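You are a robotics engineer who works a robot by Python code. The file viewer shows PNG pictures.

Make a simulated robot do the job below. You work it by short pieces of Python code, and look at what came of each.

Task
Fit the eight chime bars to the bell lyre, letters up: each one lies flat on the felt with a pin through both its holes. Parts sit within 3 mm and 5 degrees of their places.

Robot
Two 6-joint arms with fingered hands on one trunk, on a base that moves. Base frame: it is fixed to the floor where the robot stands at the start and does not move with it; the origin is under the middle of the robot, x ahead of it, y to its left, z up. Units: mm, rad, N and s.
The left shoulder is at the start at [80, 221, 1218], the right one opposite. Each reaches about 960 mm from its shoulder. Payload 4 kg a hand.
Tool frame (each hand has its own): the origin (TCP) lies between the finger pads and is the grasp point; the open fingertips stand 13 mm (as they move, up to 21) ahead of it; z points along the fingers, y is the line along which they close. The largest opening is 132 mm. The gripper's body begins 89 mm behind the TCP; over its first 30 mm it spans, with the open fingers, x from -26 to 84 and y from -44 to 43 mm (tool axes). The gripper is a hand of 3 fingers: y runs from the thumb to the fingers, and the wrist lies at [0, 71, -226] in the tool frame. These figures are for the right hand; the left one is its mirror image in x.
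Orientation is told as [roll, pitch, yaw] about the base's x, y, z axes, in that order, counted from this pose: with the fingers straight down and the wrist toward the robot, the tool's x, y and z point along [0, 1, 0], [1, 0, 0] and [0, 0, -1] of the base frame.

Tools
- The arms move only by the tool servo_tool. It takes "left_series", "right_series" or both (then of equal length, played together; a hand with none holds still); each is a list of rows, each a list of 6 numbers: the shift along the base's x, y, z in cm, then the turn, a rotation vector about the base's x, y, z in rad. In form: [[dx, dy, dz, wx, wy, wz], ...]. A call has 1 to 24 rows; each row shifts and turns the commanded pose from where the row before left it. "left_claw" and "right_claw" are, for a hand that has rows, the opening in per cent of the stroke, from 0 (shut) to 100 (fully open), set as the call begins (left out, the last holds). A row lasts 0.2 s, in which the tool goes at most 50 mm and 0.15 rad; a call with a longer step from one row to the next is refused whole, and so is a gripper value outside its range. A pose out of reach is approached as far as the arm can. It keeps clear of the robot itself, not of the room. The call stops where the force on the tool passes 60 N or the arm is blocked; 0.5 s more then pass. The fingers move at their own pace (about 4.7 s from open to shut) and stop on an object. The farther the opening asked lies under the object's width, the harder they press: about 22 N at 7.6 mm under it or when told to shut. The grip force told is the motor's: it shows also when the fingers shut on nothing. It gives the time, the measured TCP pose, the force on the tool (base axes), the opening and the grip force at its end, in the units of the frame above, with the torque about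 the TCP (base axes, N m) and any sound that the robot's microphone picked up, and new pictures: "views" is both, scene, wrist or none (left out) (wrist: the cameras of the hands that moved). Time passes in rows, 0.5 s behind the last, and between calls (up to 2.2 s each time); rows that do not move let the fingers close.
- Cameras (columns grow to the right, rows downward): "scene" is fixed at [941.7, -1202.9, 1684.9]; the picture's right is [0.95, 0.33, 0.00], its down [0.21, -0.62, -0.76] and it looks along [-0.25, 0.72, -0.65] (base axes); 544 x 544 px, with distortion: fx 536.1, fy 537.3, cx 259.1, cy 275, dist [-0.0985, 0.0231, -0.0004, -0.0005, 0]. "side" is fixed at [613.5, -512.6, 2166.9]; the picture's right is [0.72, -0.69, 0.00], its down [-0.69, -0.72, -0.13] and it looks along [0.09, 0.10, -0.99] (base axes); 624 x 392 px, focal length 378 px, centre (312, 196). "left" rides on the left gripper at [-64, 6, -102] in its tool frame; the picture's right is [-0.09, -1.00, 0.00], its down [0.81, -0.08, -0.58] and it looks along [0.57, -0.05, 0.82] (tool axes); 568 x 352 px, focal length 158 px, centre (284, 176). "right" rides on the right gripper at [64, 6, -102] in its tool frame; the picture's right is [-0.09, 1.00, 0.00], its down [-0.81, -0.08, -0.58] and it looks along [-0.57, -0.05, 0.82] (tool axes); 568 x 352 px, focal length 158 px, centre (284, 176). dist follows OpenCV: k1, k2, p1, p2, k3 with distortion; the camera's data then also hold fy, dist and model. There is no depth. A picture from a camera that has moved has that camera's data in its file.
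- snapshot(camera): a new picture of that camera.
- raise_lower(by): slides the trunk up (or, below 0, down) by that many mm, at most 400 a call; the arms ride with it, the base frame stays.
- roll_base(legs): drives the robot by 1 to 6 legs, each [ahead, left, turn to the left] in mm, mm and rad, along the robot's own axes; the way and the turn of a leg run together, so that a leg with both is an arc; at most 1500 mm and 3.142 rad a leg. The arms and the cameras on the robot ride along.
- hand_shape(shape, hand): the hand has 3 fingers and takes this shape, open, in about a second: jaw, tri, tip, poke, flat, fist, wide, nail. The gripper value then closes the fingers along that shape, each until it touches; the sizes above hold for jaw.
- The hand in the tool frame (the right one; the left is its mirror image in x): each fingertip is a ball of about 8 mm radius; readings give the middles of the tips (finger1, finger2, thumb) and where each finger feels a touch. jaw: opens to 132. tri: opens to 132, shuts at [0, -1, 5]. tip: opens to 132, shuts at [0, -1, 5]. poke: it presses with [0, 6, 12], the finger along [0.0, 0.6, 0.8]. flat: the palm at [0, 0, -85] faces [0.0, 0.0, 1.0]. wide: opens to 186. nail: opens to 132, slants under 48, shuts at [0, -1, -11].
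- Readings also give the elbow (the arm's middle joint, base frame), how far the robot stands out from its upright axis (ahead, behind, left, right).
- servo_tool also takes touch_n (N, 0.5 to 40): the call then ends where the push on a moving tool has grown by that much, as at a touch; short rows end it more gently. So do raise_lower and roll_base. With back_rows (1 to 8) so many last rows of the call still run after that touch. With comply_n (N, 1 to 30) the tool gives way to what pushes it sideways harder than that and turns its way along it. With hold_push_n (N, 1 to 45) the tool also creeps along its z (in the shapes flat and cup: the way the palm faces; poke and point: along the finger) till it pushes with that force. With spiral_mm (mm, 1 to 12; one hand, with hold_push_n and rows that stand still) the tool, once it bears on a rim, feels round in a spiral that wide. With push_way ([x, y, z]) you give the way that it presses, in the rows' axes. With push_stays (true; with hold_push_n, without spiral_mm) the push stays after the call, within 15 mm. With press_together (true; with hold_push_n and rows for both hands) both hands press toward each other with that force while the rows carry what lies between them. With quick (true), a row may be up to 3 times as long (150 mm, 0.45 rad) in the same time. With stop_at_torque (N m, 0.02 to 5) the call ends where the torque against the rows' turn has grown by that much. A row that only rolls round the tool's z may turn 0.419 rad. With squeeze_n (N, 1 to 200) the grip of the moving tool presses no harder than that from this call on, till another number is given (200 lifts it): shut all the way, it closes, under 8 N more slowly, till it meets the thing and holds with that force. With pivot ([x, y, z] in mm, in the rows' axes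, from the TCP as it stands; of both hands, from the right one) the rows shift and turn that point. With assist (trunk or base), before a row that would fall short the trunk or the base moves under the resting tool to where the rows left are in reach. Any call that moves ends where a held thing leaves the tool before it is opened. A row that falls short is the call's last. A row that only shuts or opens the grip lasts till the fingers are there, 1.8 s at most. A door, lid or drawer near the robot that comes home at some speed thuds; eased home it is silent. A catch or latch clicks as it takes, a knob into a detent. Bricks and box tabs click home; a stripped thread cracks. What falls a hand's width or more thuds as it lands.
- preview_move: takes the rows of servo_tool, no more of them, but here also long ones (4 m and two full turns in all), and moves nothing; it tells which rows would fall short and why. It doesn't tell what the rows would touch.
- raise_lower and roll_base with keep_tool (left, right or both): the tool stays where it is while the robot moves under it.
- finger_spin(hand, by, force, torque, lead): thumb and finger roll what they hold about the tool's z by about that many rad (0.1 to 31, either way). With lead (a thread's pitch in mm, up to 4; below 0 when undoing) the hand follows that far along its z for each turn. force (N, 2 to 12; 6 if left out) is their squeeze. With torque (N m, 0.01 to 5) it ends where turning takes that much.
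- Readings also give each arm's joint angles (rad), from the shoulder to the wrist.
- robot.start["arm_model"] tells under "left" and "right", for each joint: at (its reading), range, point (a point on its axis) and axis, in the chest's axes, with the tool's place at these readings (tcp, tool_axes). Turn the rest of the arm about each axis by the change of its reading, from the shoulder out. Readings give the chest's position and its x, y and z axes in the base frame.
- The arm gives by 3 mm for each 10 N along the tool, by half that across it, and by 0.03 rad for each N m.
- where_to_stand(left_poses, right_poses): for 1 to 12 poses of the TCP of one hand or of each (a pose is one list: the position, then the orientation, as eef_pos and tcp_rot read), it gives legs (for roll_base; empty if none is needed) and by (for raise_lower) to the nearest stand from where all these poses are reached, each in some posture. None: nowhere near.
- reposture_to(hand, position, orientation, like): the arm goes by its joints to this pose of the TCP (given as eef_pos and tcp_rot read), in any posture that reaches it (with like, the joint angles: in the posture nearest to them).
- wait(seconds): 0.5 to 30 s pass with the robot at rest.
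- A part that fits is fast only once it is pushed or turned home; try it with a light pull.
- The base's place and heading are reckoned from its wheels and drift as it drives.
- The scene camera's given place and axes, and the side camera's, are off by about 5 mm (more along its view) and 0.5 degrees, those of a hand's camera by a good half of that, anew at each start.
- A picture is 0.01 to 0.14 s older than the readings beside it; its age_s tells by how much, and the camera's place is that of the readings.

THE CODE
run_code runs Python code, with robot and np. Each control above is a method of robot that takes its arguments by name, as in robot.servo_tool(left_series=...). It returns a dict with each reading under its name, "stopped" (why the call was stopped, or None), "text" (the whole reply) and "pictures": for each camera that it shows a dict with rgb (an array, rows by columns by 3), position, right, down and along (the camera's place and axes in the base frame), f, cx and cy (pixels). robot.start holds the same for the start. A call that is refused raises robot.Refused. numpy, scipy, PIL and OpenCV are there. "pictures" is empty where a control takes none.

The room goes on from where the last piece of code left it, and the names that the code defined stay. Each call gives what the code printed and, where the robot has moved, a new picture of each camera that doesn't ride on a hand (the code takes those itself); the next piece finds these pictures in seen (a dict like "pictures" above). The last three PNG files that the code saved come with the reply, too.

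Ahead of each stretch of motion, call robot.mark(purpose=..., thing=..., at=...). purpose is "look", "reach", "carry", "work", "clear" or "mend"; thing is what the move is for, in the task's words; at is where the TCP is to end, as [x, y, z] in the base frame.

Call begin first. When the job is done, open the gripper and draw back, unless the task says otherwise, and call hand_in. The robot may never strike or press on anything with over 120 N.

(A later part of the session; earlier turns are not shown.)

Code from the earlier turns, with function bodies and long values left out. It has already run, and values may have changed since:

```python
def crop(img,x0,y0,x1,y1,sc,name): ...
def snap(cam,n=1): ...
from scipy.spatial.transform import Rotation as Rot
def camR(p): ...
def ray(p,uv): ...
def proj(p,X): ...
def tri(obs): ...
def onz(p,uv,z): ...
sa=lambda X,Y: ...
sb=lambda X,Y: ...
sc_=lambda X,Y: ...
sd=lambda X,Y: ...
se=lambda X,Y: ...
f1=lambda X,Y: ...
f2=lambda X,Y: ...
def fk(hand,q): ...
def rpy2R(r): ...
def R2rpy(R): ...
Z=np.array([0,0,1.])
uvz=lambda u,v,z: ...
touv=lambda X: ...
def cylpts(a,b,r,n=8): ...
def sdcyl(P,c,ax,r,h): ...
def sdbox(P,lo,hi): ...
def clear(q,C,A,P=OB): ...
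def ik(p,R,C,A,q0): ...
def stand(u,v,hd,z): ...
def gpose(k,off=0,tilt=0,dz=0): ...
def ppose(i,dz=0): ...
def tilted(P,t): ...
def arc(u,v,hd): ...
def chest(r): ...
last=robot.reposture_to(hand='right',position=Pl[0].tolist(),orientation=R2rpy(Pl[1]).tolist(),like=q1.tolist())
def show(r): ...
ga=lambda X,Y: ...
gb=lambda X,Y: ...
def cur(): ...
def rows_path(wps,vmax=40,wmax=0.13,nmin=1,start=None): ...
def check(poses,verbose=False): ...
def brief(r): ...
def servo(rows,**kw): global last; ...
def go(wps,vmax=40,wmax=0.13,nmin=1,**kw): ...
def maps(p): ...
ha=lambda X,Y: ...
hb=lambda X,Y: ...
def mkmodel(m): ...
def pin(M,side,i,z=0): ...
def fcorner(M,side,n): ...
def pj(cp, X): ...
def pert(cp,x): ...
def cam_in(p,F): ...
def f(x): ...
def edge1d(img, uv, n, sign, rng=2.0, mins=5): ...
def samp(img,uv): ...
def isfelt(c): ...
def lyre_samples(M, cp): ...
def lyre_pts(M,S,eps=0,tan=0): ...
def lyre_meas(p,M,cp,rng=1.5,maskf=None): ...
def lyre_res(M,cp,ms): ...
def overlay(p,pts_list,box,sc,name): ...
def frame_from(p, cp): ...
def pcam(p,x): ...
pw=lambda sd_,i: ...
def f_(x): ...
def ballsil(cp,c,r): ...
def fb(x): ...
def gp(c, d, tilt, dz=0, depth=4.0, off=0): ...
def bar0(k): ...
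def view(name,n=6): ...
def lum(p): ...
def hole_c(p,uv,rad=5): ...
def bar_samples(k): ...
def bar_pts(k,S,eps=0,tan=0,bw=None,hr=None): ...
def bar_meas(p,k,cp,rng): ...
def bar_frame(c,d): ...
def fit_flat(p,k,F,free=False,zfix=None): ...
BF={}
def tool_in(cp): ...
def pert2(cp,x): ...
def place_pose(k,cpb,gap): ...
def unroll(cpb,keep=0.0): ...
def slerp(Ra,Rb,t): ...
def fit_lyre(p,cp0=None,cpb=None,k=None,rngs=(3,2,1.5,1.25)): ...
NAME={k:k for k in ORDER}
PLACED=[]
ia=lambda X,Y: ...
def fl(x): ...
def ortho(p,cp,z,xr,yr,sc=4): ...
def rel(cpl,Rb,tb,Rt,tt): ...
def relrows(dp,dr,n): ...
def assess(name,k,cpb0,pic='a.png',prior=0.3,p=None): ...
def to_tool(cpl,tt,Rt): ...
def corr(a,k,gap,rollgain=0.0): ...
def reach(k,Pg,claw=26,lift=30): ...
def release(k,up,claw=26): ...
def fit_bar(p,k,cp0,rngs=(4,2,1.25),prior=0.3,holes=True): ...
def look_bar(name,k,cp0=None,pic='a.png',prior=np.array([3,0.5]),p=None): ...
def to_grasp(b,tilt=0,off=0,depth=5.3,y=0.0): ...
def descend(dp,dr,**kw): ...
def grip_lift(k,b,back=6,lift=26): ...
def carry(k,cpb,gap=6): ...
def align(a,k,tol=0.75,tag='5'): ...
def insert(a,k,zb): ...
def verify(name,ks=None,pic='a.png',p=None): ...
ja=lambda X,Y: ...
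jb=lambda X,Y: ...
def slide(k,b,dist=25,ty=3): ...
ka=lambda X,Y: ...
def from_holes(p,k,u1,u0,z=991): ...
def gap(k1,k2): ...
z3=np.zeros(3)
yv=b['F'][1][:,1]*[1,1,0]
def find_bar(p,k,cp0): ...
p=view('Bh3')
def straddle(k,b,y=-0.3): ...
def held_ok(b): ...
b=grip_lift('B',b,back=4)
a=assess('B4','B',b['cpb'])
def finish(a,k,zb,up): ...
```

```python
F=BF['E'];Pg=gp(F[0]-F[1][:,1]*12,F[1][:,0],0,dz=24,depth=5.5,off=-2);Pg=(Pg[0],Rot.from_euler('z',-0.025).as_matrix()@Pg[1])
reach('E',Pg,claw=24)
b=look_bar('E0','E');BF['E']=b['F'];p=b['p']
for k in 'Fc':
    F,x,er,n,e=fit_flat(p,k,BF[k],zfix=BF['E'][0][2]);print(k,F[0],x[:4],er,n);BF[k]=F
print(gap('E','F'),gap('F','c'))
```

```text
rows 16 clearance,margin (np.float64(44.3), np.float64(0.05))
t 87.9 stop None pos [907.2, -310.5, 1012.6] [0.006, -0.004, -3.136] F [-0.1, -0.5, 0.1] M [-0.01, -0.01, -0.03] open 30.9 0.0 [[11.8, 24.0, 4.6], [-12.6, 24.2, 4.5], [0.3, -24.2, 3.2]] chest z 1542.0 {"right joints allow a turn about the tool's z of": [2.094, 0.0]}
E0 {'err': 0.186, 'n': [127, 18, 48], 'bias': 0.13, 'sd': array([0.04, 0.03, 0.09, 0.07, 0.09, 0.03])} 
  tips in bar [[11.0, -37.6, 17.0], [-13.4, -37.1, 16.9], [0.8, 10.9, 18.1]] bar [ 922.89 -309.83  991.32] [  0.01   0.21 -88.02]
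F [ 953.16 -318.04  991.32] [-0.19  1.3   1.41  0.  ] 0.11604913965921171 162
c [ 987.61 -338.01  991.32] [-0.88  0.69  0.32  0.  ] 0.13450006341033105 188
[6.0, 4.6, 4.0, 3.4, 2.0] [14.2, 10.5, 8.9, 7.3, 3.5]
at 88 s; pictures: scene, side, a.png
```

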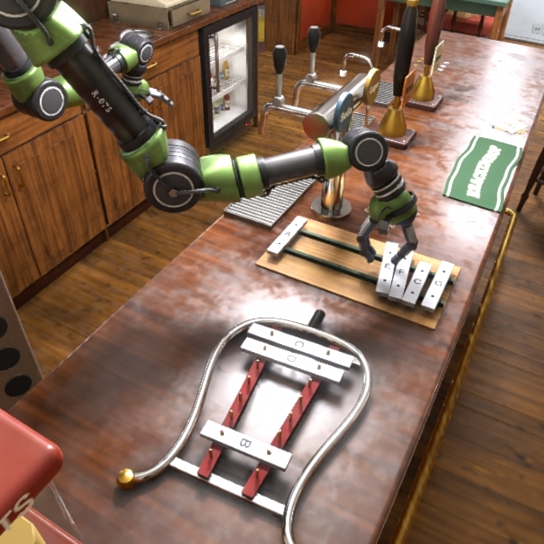

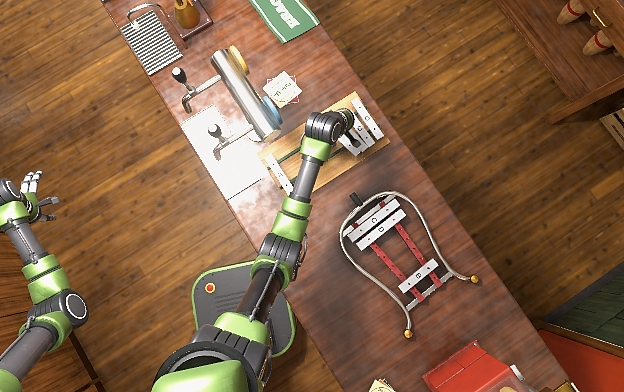

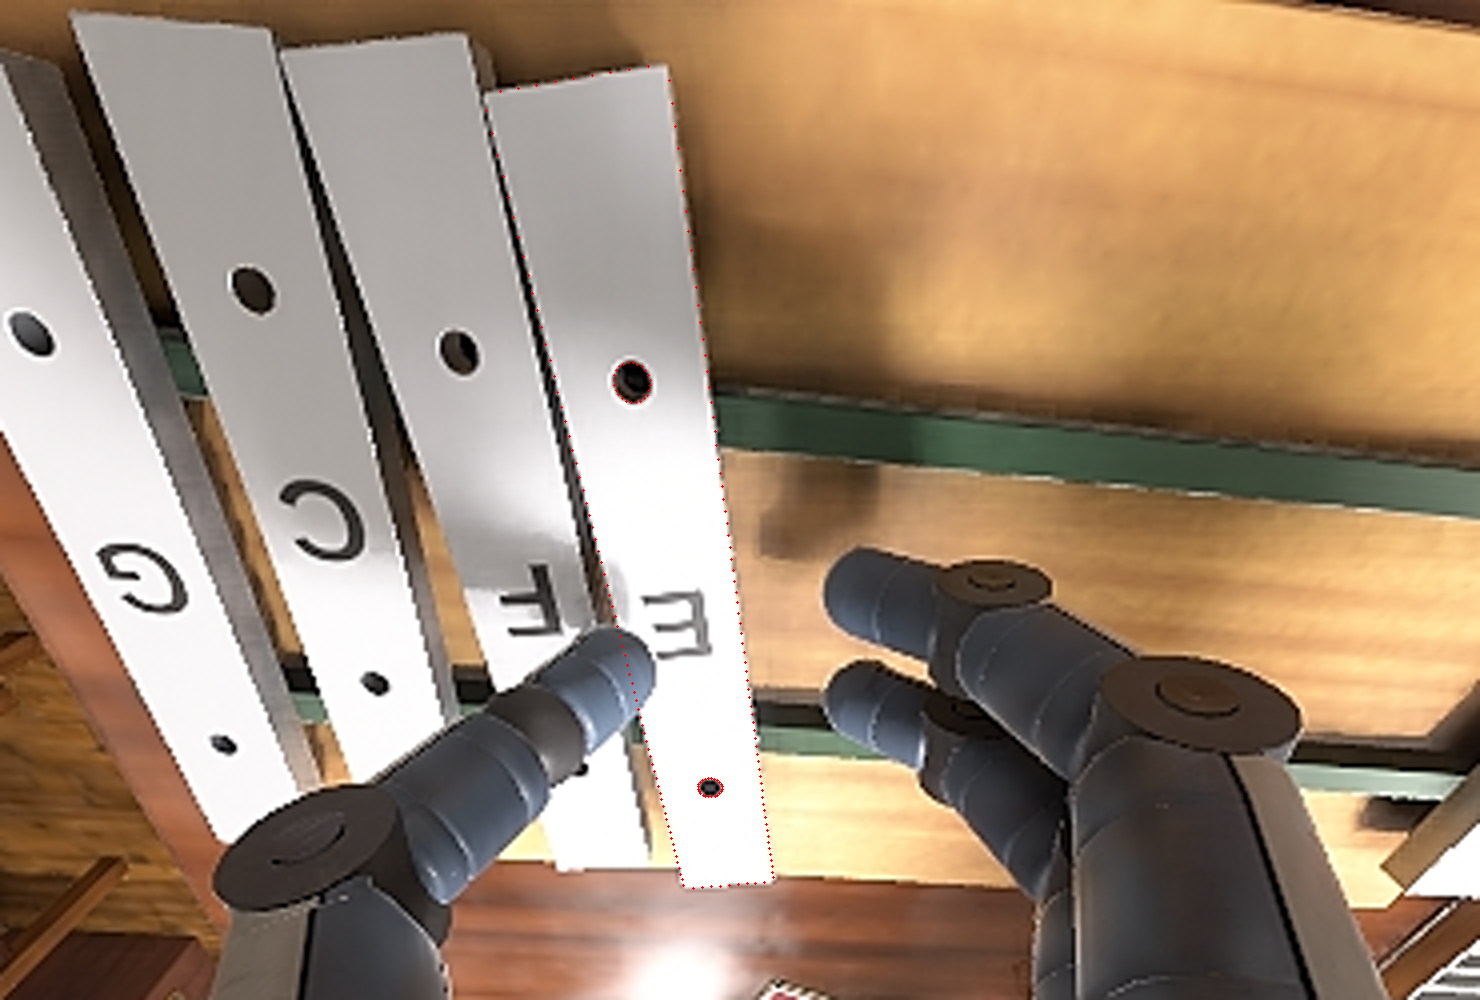

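```python
def hook(k,b,ty,dist,x=-1,turn=-0.03):
    F=b['F'];t=b['tips'][2];yv=F[1][:,1]*[1,1,0]
    robot.mark(purpose='mend',thing='chime bar '+NAME[k]+', parting it from its neighbour',at=(cur()[0]-yv*dist-Z*(t[2]-6.5)).round().tolist())
    servo(relrows(F[1]@[x-t[0],ty-t[1],12-t[2]],z3,2)+relrows([0,0,-4],z3,1))
    servo([[0]*6]*2+relrows(-yv*(ty-9.5),z3,2)+relrows(-yv*dist,np.array([0,0,turn]),6),hold_push_n=3)
    p=view(k+'h');return look_bar(k+'h',k,find_bar(p,k,(b['cpb'][0]+[x-t[0],10-t[1],6.5-t[2]],b['cpb'][1])),p=p,prior=0.5)
b=hook('E',b,13.0,22.5);BF['E']=b['F']
BF['F']=fit_flat(b['p'],'F',BF['F'],zfix=BF['E'][0][2])[0];print(gap('E','F'))
```

```text
t 88.8 stop None pos [909.4, -308.7, 1002.7] [0.004, -0.002, -3.136] F [-1.2, -0.4, -0.6] M [0.02, -0.01, 0.04] open 30.9 0.0 [[11.8, 24.0, 4.6], [-12.6, 24.2, 4.5], [-0.5, -23.7, 3.8]] chest z 1542.0 {'right_touch': [None, None, [4.0, -27.6, 13.0]], "right joints allow a turn about the tool's z of": [1.92, 0.0]}
t 91.2 stop None pos [885.4, -309.5, 1004.2] [0.004, -0.006, 3.116] F [0.8, -0.1, 2.9] M [-0.01, -0.07, 0.02] open 30.9 0.1 [[11.8, 24.0, 4.6], [-12.6, 24.2, 4.5], [0.1, -24.8, 3.5]] chest z 1542.0 {'right_touch': [None, None, [1.3, -24.8, 13.3]], "right joints allow a turn about the tool's z of": [1.745, 0.0]}
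(np.float64(-237.83336143204696), 3, np.float64(-2.0), np.float64(0.5))
Eh {'err': 0.16, 'n': [128, 17, 48], 'bias': 0.09, 'sd': array([0.04, 0.03, 0.08, 0.35, 0.07, 0.03])} 
  tips in bar [[9.1, -37.9, 6.9], [-15.3, -37.9, 6.9], [-2.4, 11.0, 7.6]] bar [ 900.04 -311.6   991.5 ] [  0.12   0.08 -91.12]
[25.8, 25.9, 25.9, 26.0, 26.0]
at 91 s; pictures: scene, side, a.png
```

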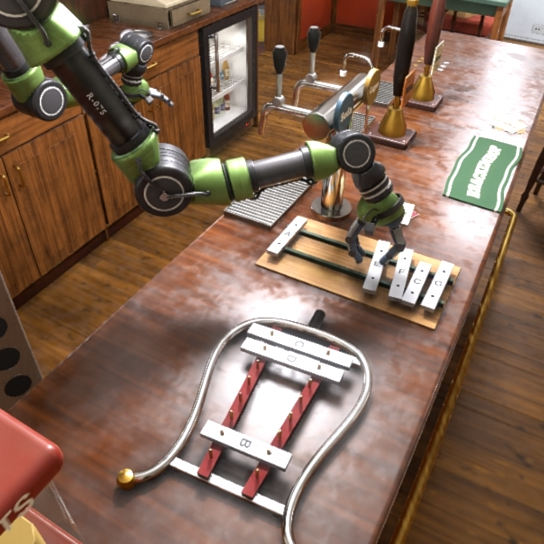

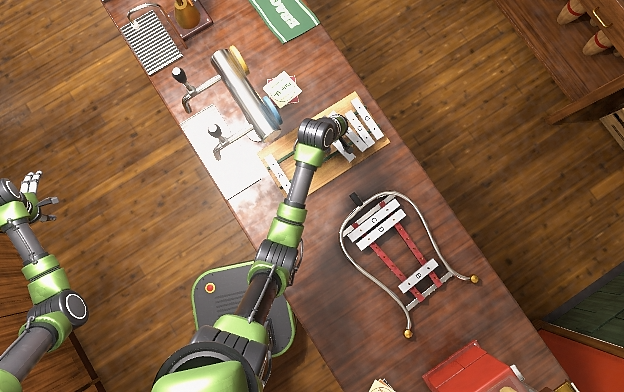

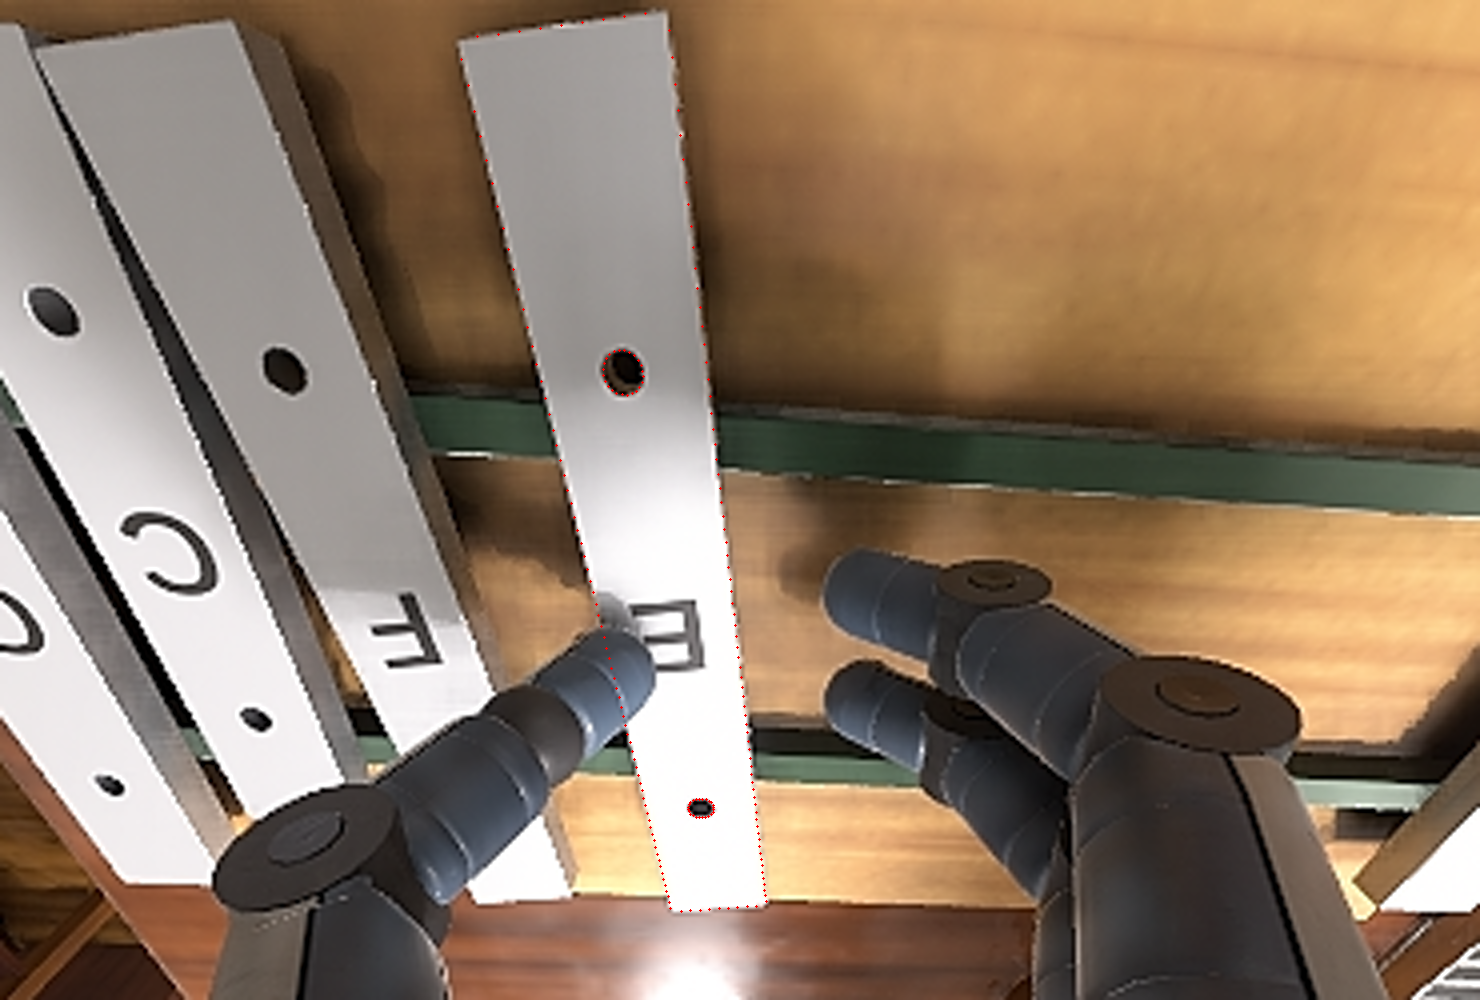

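```python
def release(k,up,claw=22.5):
    p0,_=cur();robot.mark(purpose='clear',thing='chime bar '+NAME[k],at=(p0+Z*up).round().tolist())
    servo([[0]*6]*2+[[0,0,0.3,0,0,0]]+relrows([0,0,up-3],np.zeros(3),2),right_claw=claw)
b=straddle('E',b)
assert abs(b['tp'][1])<3 and abs(b['tp'][2]+0.7)<2.5
b=grip_lift('E',b,back=4);assert held_ok(b)
carry('E',b['cpb']);a=assess('E4','E',b['cpb'])
```

```text
t 92.8 stop None pos [898.2, -312.4, 989.2] [0.001, 0.0, 3.116] F [-0.8, -0.1, -0.1] M [0.01, 0.0, 0.01] open 31.7 0.0 [[11.8, 24.0, 4.6], [-12.6, 24.2, 4.5], [0.1, -24.8, 3.5]] chest z 1542.0 {"right joints allow a turn about the tool's z of": [2.094, 0.0]}
E1 {'err': 0.208, 'n': [139, 13, 48], 'bias': 0.06, 'sd': array([0.05, 0.02, 0.09, 0.07, 0.08, 0.02])} 
  tips in bar [[12.4, -25.2, -6.5], [-12.0, -25.4, -6.5], [0.8, 23.6, -5.4]] bar [ 899.03 -310.12  989.81] [  0.05   0.11 -91.19]
t 93.9 stop None pos [898.6, -312.6, 989.7] [0.001, 0.0, 3.116] F [0.0, -0.2, 0.2] M [0.0, -0.01, 0.05] open 23.7 13.2 [[12.7, 19.1, 5.3], [-12.5, 19.2, 5.1], [0.4, -18.7, 3.0]] chest z 1542.0 {'right_mean force': [0.06, -0.01, -0.14], 'right_touch': [[12.3, 12.4, 4.3], [-12.6, 13.3, 4.6], [1.1, -13.1, 2.5]], "right joints allow a turn about the tool's z of": [2.094, 0.0]}
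E2 {'err': 0.18, 'n': [137, 11, 48], 'bias': 0.09, 'sd': array([0.04, 0.02, 0.09, 0.69, 0.06, 0.02])} 
  tips in bar [[13.1, -19.3, -7.2], [-12.1, -19.3, -7.1], [0.9, 18.6, -5.6]] bar [ 899.35 -311.95  990.91] [  1.03   0.1  -91.1 ]
t 95.0 stop None pos [898.1, -316.3, 1014.5] [0.001, 0.002, 3.116] F [0.4, -0.2, -0.8] M [-0.01, -0.06, -0.05] open 23.7 12.6 [[12.7, 19.1, 5.3], [-12.5, 19.2, 5.1], [0.4, -18.7, 3.0]] chest z 1542.0 {'right_touch': [[12.0, 12.9, 5.5], [-11.7, 13.4, 5.6], [0.3, -13.0, 3.2]], "right joints allow a turn about the tool's z of": [1.745, 0.0]}
E3 {'err': 0.206, 'n': [136, 12, 48], 'bias': 0.12, 'sd': array([0.04, 0.02, 0.08, 0.54, 0.07, 0.02])} 
  tips in bar [[13.2, -19.5, -7.0], [-12.0, -19.6, -6.9], [1.0, 18.3, -5.5]] bar [ 899.56 -315.45 1016.91] [  1.32   0.19 -91.2 ]
rows 18 clearance,margin (np.float64(48.0), np.float64(0.08))
t 99.1 stop None pos [802.8, -652.7, 1021.9] [-0.001, -0.006, 1.476] F [-0.2, -0.5, -1.1] M [0.03, 0.03, 0.03] open 23.7 12.9 [[12.7, 19.1, 5.3], [-12.5, 19.2, 5.1], [0.4, -18.7, 3.0]] chest z 1542.0 {'right_touch': [[11.8, 11.6, 4.9], [-12.7, 12.7, 4.7], [0.4, -13.3, 2.8]], "right joints allow a turn about the tool's z of": [0.175, -1.047]}
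bar {'err': 0.144, 'n': [135, 11, 48], 'bias': 0.02, 'sd': array([0.03, 0.02, 0.08, 0.54, 0.06, 0.02])}
lyre {'x': array([-0.08,  0.73,  0.48,  0.21, -0.05, -0.06]), 'err': 0.118, 'n': [114, 72, 17], 'sd': array([0.16, 0.11, 0.08, 0.03, 0.07, 0.02])}
hole bottoms - pin tops: near [1.28 0.88 8.28] far [1.28 1.53 8.5 ] rot deg [-1.08 -0.14  0.4 ]
tips in bar [[13.0, -19.5, -7.1], [-12.2, -19.6, -6.9], [0.8, 18.3, -5.9]]
at 99 s; pictures: scene, side, b.png, a.png
```

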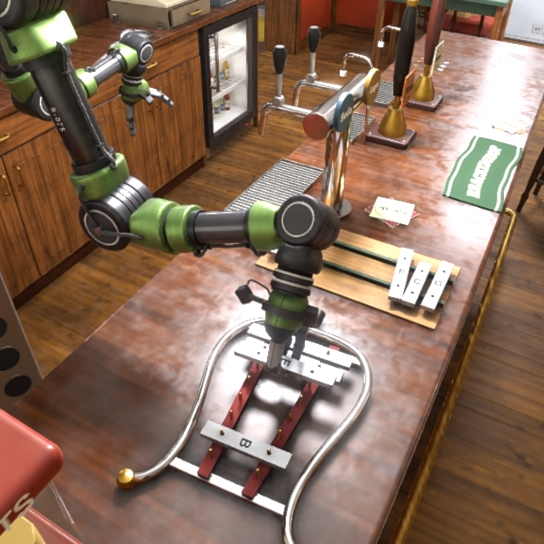

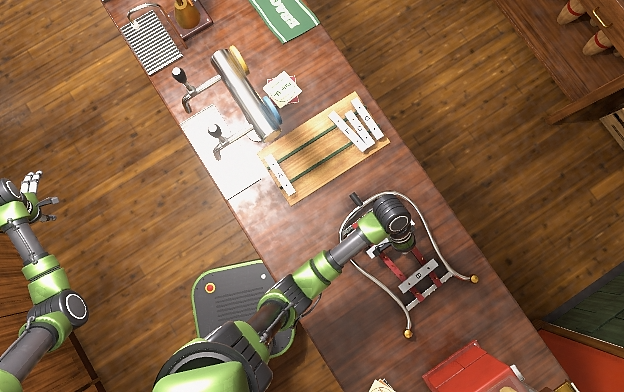

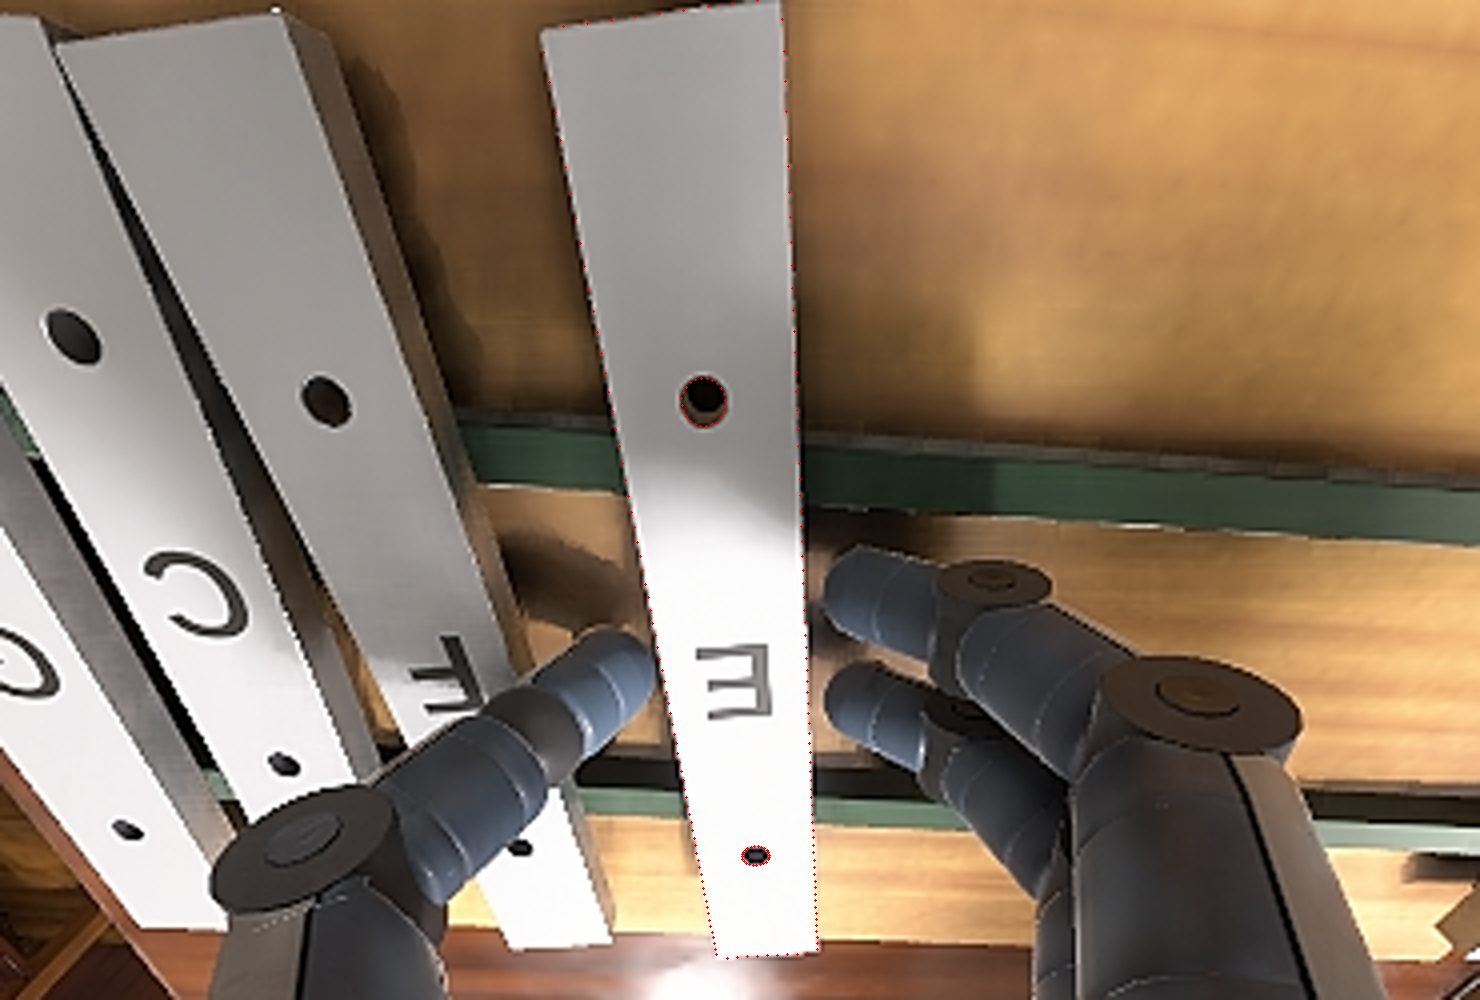

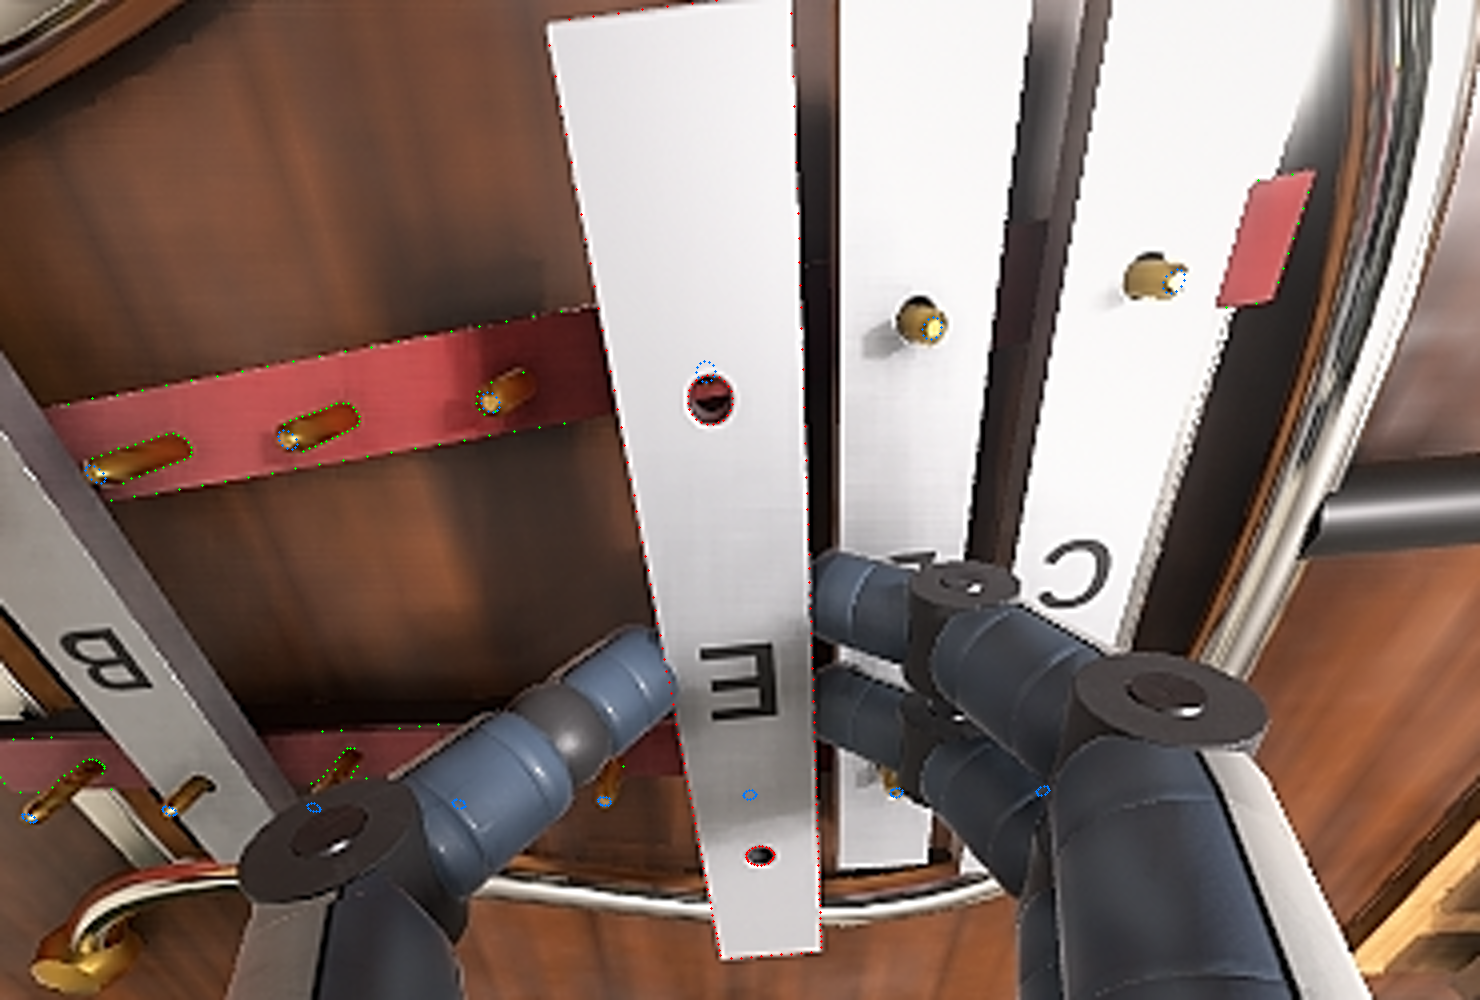

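```python
finish(a,'E',14.0,16)
```

```text
t 100.0 stop None pos [800.4, -654.6, 1015.6] [0.0, -0.004, 1.466] F [-0.3, -0.2, -1.1] M [0.03, 0.01, 0.0] open 23.7 12.7 [[12.7, 19.1, 5.3], [-12.5, 19.2, 5.1], [0.4, -18.7, 3.0]] chest z 1542.0 {'right_touch': [[12.0, 12.8, 4.8], [-12.4, 13.1, 5.4], [-0.1, -13.2, 3.6]], "right joints allow a turn about the tool's z of": [0.175, -1.047]}
bar {'err': 0.141, 'n': [134, 11, 48], 'bias': 0.03, 'sd': array([0.03, 0.02, 0.08, 0.49, 0.06, 0.02])}
lyre {'x': array([ 0.02, -0.51, -0.13,  0.1 , -0.07,  0.02]), 'err': 0.096, 'n': [113, 65, 16], 'sd': array([0.14, 0.09, 0.07, 0.03, 0.06, 0.02])}
hole bottoms - pin tops: near [-0.76 -0.98  2.47] far [-0.76 -1.11  2.6 ] rot deg [-1.36 -0.08 -0.08]
tips in bar [[13.1, -19.6, -7.0], [-12.1, -19.6, -6.9], [0.9, 18.3, -5.9]]
t 100.5 stop None pos [800.5, -654.3, 1015.3] [0.0, -0.004, 1.466] F [-0.7, 0.0, -1.7] M [0.01, -0.01, -0.02] open 23.7 12.9 [[12.7, 19.1, 5.3], [-12.5, 19.2, 5.1], [0.4, -18.7, 3.0]] chest z 1542.0 {'right_touch': [[12.0, 12.3, 4.9], [-12.3, 12.4, 5.1], [0.6, -12.8, 2.9]], "right joints allow a turn about the tool's z of": [0.175, -1.047]}
bar {'err': 0.143, 'n': [134, 11, 48], 'bias': 0.03, 'sd': array([0.03, 0.02, 0.08, 0.48, 0.06, 0.02])}
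lyre {'x': array([-0.12, -0.61, -0.47,  0.14, -0.09,  0.01]), 'err': 0.122, 'n': [121, 66, 19], 'sd': array([0.14, 0.11, 0.08, 0.03, 0.06, 0.02])}
hole bottoms - pin tops: near [-0.71 -0.6   1.81] far [-0.71 -0.77  1.98] rot deg [-1.41 -0.1  -0.11]
tips in bar [[13.1, -19.6, -7.0], [-12.1, -19.6, -6.8], [0.9, 18.3, -5.9]]
t 101.1 stop None pos [801.4, -653.2, 1013.6] [0.0, -0.004, 1.466] F [-0.5, 1.0, -2.0] M [0.05, 0.0, 0.0] open 23.7 13.0 [[12.7, 19.1, 5.3], [-12.5, 19.2, 5.1], [0.4, -18.7, 3.0]] chest z 1542.0 {'right_touch': [[11.4, 13.2, 6.0], [-11.6, 12.8, 4.9], [-0.3, -12.9, 3.4]], "right joints allow a turn about the tool's z of": [0.175, -1.047]}
bar {'err': 0.139, 'n': [133, 11, 48], 'bias': 0.03, 'sd': array([0.03, 0.02, 0.08, 0.47, 0.06, 0.02])}
lyre {'x': array([-1.4 , -0.76, -0.18,  0.25, -0.08, -0.03]), 'err': 0.094, 'n': [122, 68, 18], 'sd': array([0.13, 0.09, 0.07, 0.03, 0.06, 0.01])}
hole bottoms - pin tops: near [-0.15 -0.04  0.88] far [-0.15 -0.2   1.08] rot deg [-1.55 -0.12 -0.1 ]
tips in bar [[13.1, -19.6, -6.9], [-12.1, -19.6, -6.8], [0.9, 18.3, -5.9]]
t 102.3 stop None pos [801.5, -653.1, 1007.0] [0.009, 0.001, 1.469] F [-1.0, -0.5, -0.6] M [0.03, -0.01, 0.02] open 23.7 14.2 [[12.7, 19.1, 5.3], [-12.5, 19.2, 5.1], [0.4, -18.7, 3.0]] chest z 1542.0 {'right_touch': [[10.9, 12.4, 5.1], [-11.8, 13.0, 5.0], [0.3, -13.6, 2.6]], "right joints allow a turn about the tool's z of": [0.349, -1.047]}
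bar {'err': 0.156, 'n': [133, 10, 48], 'bias': 0.04, 'sd': array([0.03, 0.02, 0.08, 0.54, 0.06, 0.02])}
lyre {'x': array([-1.  ,  0.36, -0.08,  0.12, -0.  ,  0.03]), 'err': 0.106, 'n': [127, 66, 18], 'sd': array([0.12, 0.08, 0.06, 0.02, 0.06, 0.02])}
hole bottoms - pin tops: near [ 0.58  0.55 -5.66] far [ 0.58  0.55 -6.3 ] rot deg [-1.71  0.39  0.  ]
tips in bar [[13.0, -19.7, -7.1], [-12.2, -19.6, -7.0], [0.9, 18.2, -6.0]]
t 104.4 stop None pos [799.8, -652.7, 1024.2] [0.007, 0.001, 1.469] F [-0.6, -0.2, 0.1] M [0.01, -0.01, 0.03] open 31.0 0.0 [[11.9, 22.6, 5.1], [-12.2, 22.6, 5.3], [0.0, -23.9, 4.0]] chest z 1542.0 {"right joints allow a turn about the tool's z of": [0.175, -1.047]}
lyre {'x': array([-0.32, -0.82, -0.84,  0.22,  0.04, -0.06]), 'err': 0.126, 'n': [142, 76, 18], 'sd': array([0.15, 0.1 , 0.09, 0.03, 0.06, 0.02])}
E off [ 0.56  0.02 -0.46] rot [-0.   -0.01  0.38] 0.132 [140, 18, 0]
at 104 s; pictures: scene, side, a.png, b.png
```

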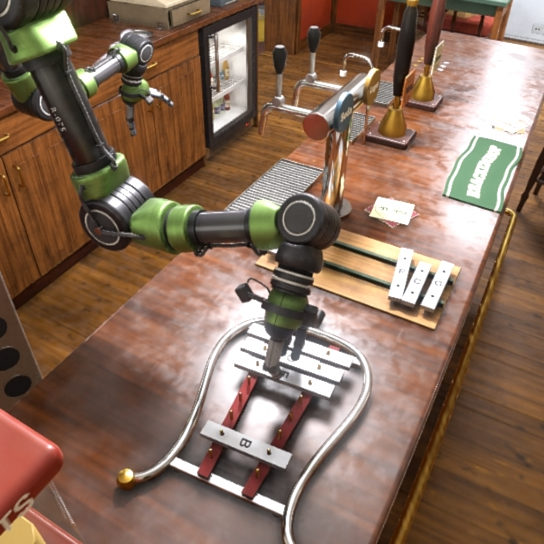

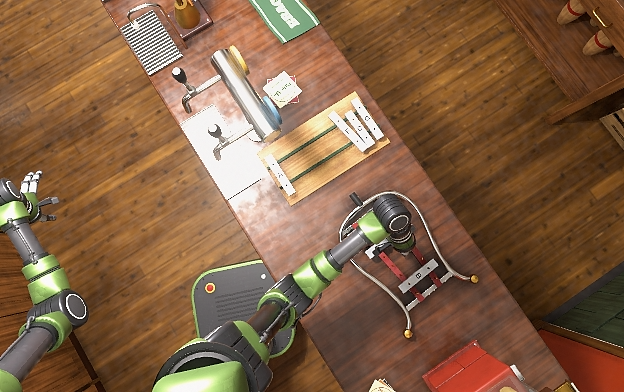

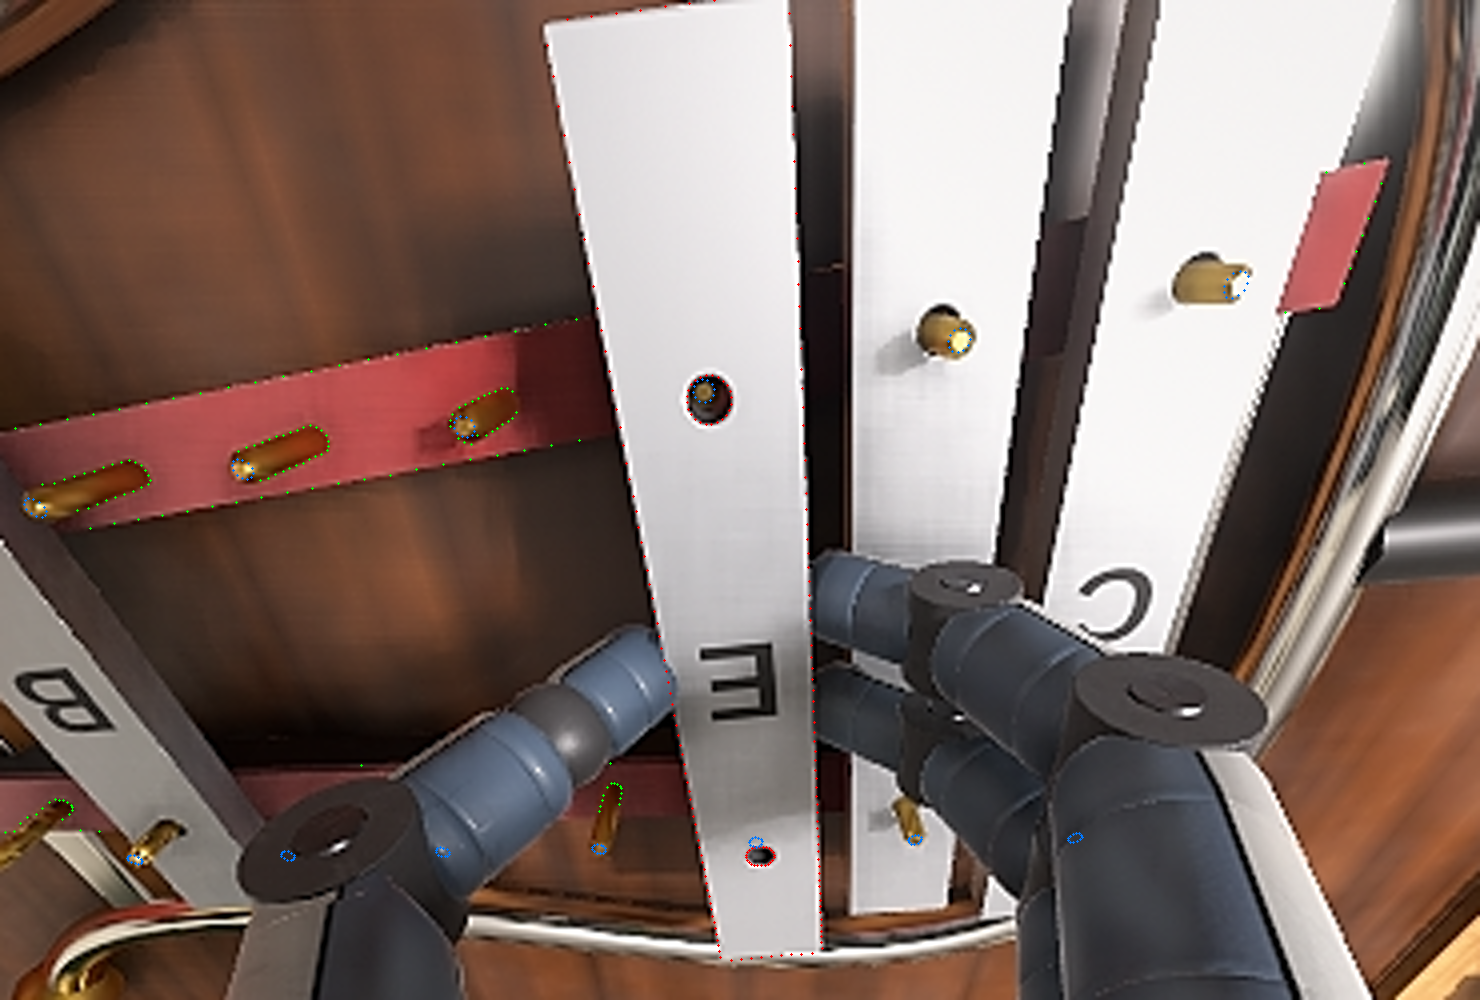

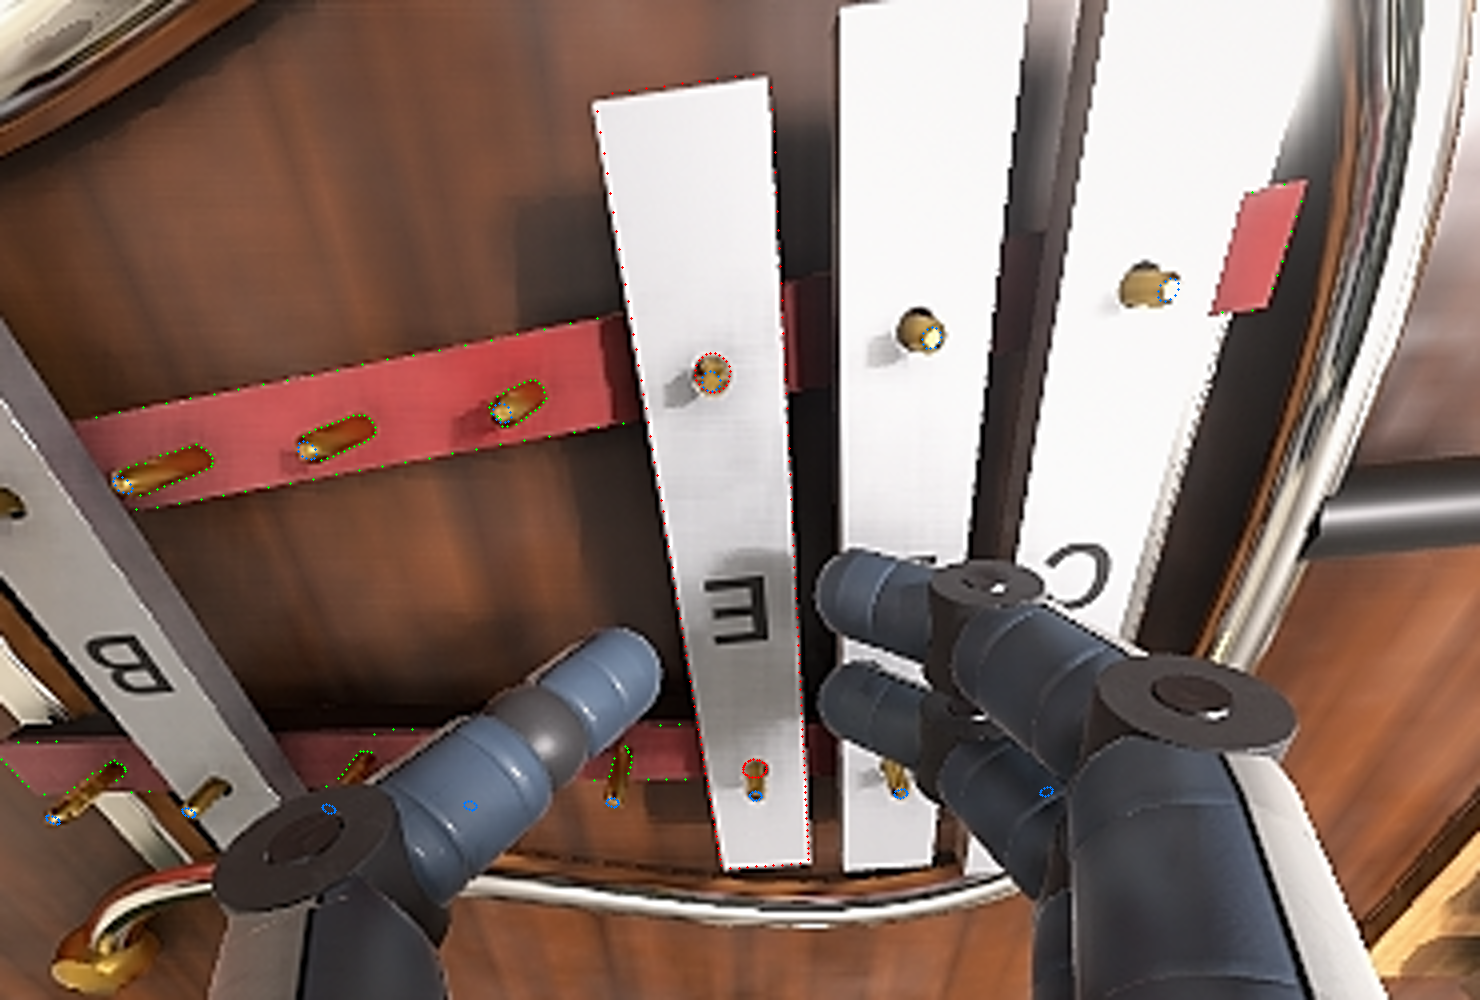

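```python
F=BF['F'];Pg=gp(F[0]-F[1][:,1]*10,F[1][:,0],0,dz=24,depth=5.5,off=-2);Pg=(Pg[0],Rot.from_euler('z',-0.025).as_matrix()@Pg[1])
reach('F',Pg,claw=25)
b=look_bar('F0','F');BF['F']=b['F'];p=b['p']
for k in 'cG':
    F,x,er,n,e=fit_flat(p,k,BF[k],zfix=BF['F'][0][2]);print(k,F[0],x[:4],er,n);BF[k]=F
print(gap('F','c'),gap('c','G'))
assert b['ib']['err']<0.25
b=hook('F',b,14.0,18.5,x=-2);BF['F']=b['F']
BF['c']=fit_flat(b['p'],'c',BF['c'],zfix=BF['F'][0][2])[0];print(gap('F','c'))
```

```text
rows 15 clearance,margin (np.float64(65.0), np.float64(0.07))
t 108.1 stop None pos [940.6, -318.1, 1014.3] [-0.002, -0.005, 3.102] F [0.0, -0.2, 0.5] M [0.0, 0.0, 0.02] open 34.3 0.0 [[11.8, 23.9, 4.3], [-12.4, 25.9, 4.7], [0.1, -26.1, 3.6]] chest z 1541.7 {"right joints allow a turn about the tool's z of": [1.571, 0.0]}
F0 {'err': 0.165, 'n': [124, 18, 48], 'bias': 0.16, 'sd': array([0.04, 0.02, 0.09, 0.07, 0.1 , 0.03])} 
  tips in bar [[9.6, -33.0, 18.5], [-14.7, -34.5, 18.1], [-0.9, 17.2, 19.1]] bar [ 953.16 -318.42  991.51] [  0.01   0.16 -90.91]
c [ 987.64 -338.57  991.51] [ 0.03 -0.56  0.19 -0.  ] 0.15852301788346068 150
G [1029.04 -330.45  991.51] [-0.35  1.28  0.91  0.  ] 0.12122490981225117 158
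[14.3, 10.5, 8.9, 7.3, 3.5] [14.8, 14.0, 13.7, 13.4, 12.6]
t 109.1 stop None pos [938.0, -316.4, 1003.5] [0.0, -0.007, 3.102] F [0.1, 0.2, 0.2] M [0.01, 0.0, 0.03] open 34.3 0.0 [[11.8, 23.9, 4.3], [-12.4, 25.9, 4.7], [0.1, -26.1, 3.6]] chest z 1541.7 {"right joints allow a turn about the tool's z of": [1.571, 0.0]}
t 111.5 stop None pos [916.8, -316.2, 1002.5] [0.002, 0.0, 3.075] F [2.1, 0.1, 3.9] M [0.0, -0.08, -0.01] open 33.6 0.1 [[11.8, 23.9, 4.3], [-12.4, 25.9, 4.7], [0.2, -24.9, 4.5]] chest z 1541.8 {'right_touch': [None, None, [0.9, -24.6, 11.7]], "right joints allow a turn about the tool's z of": [1.92, 0.0]}
(np.float64(-246.4998567565249), 0, np.float64(-3.5), np.float64(-2.0))
Fh {'err': 0.203, 'n': [113, 18, 48], 'bias': 0.07, 'sd': array([0.04, 0.03, 0.09, 0.47, 0.09, 0.04])} 
  tips in bar [[8.8, -37.9, 6.4], [-15.4, -39.4, 6.0], [-1.7, 11.1, 5.7]] bar [ 933.41 -319.09  990.71] [  0.63   0.   -92.56]
[32.3, 29.3, 28.0, 26.7, 23.8]
at 112 s; pictures: scene, side, a.png
```

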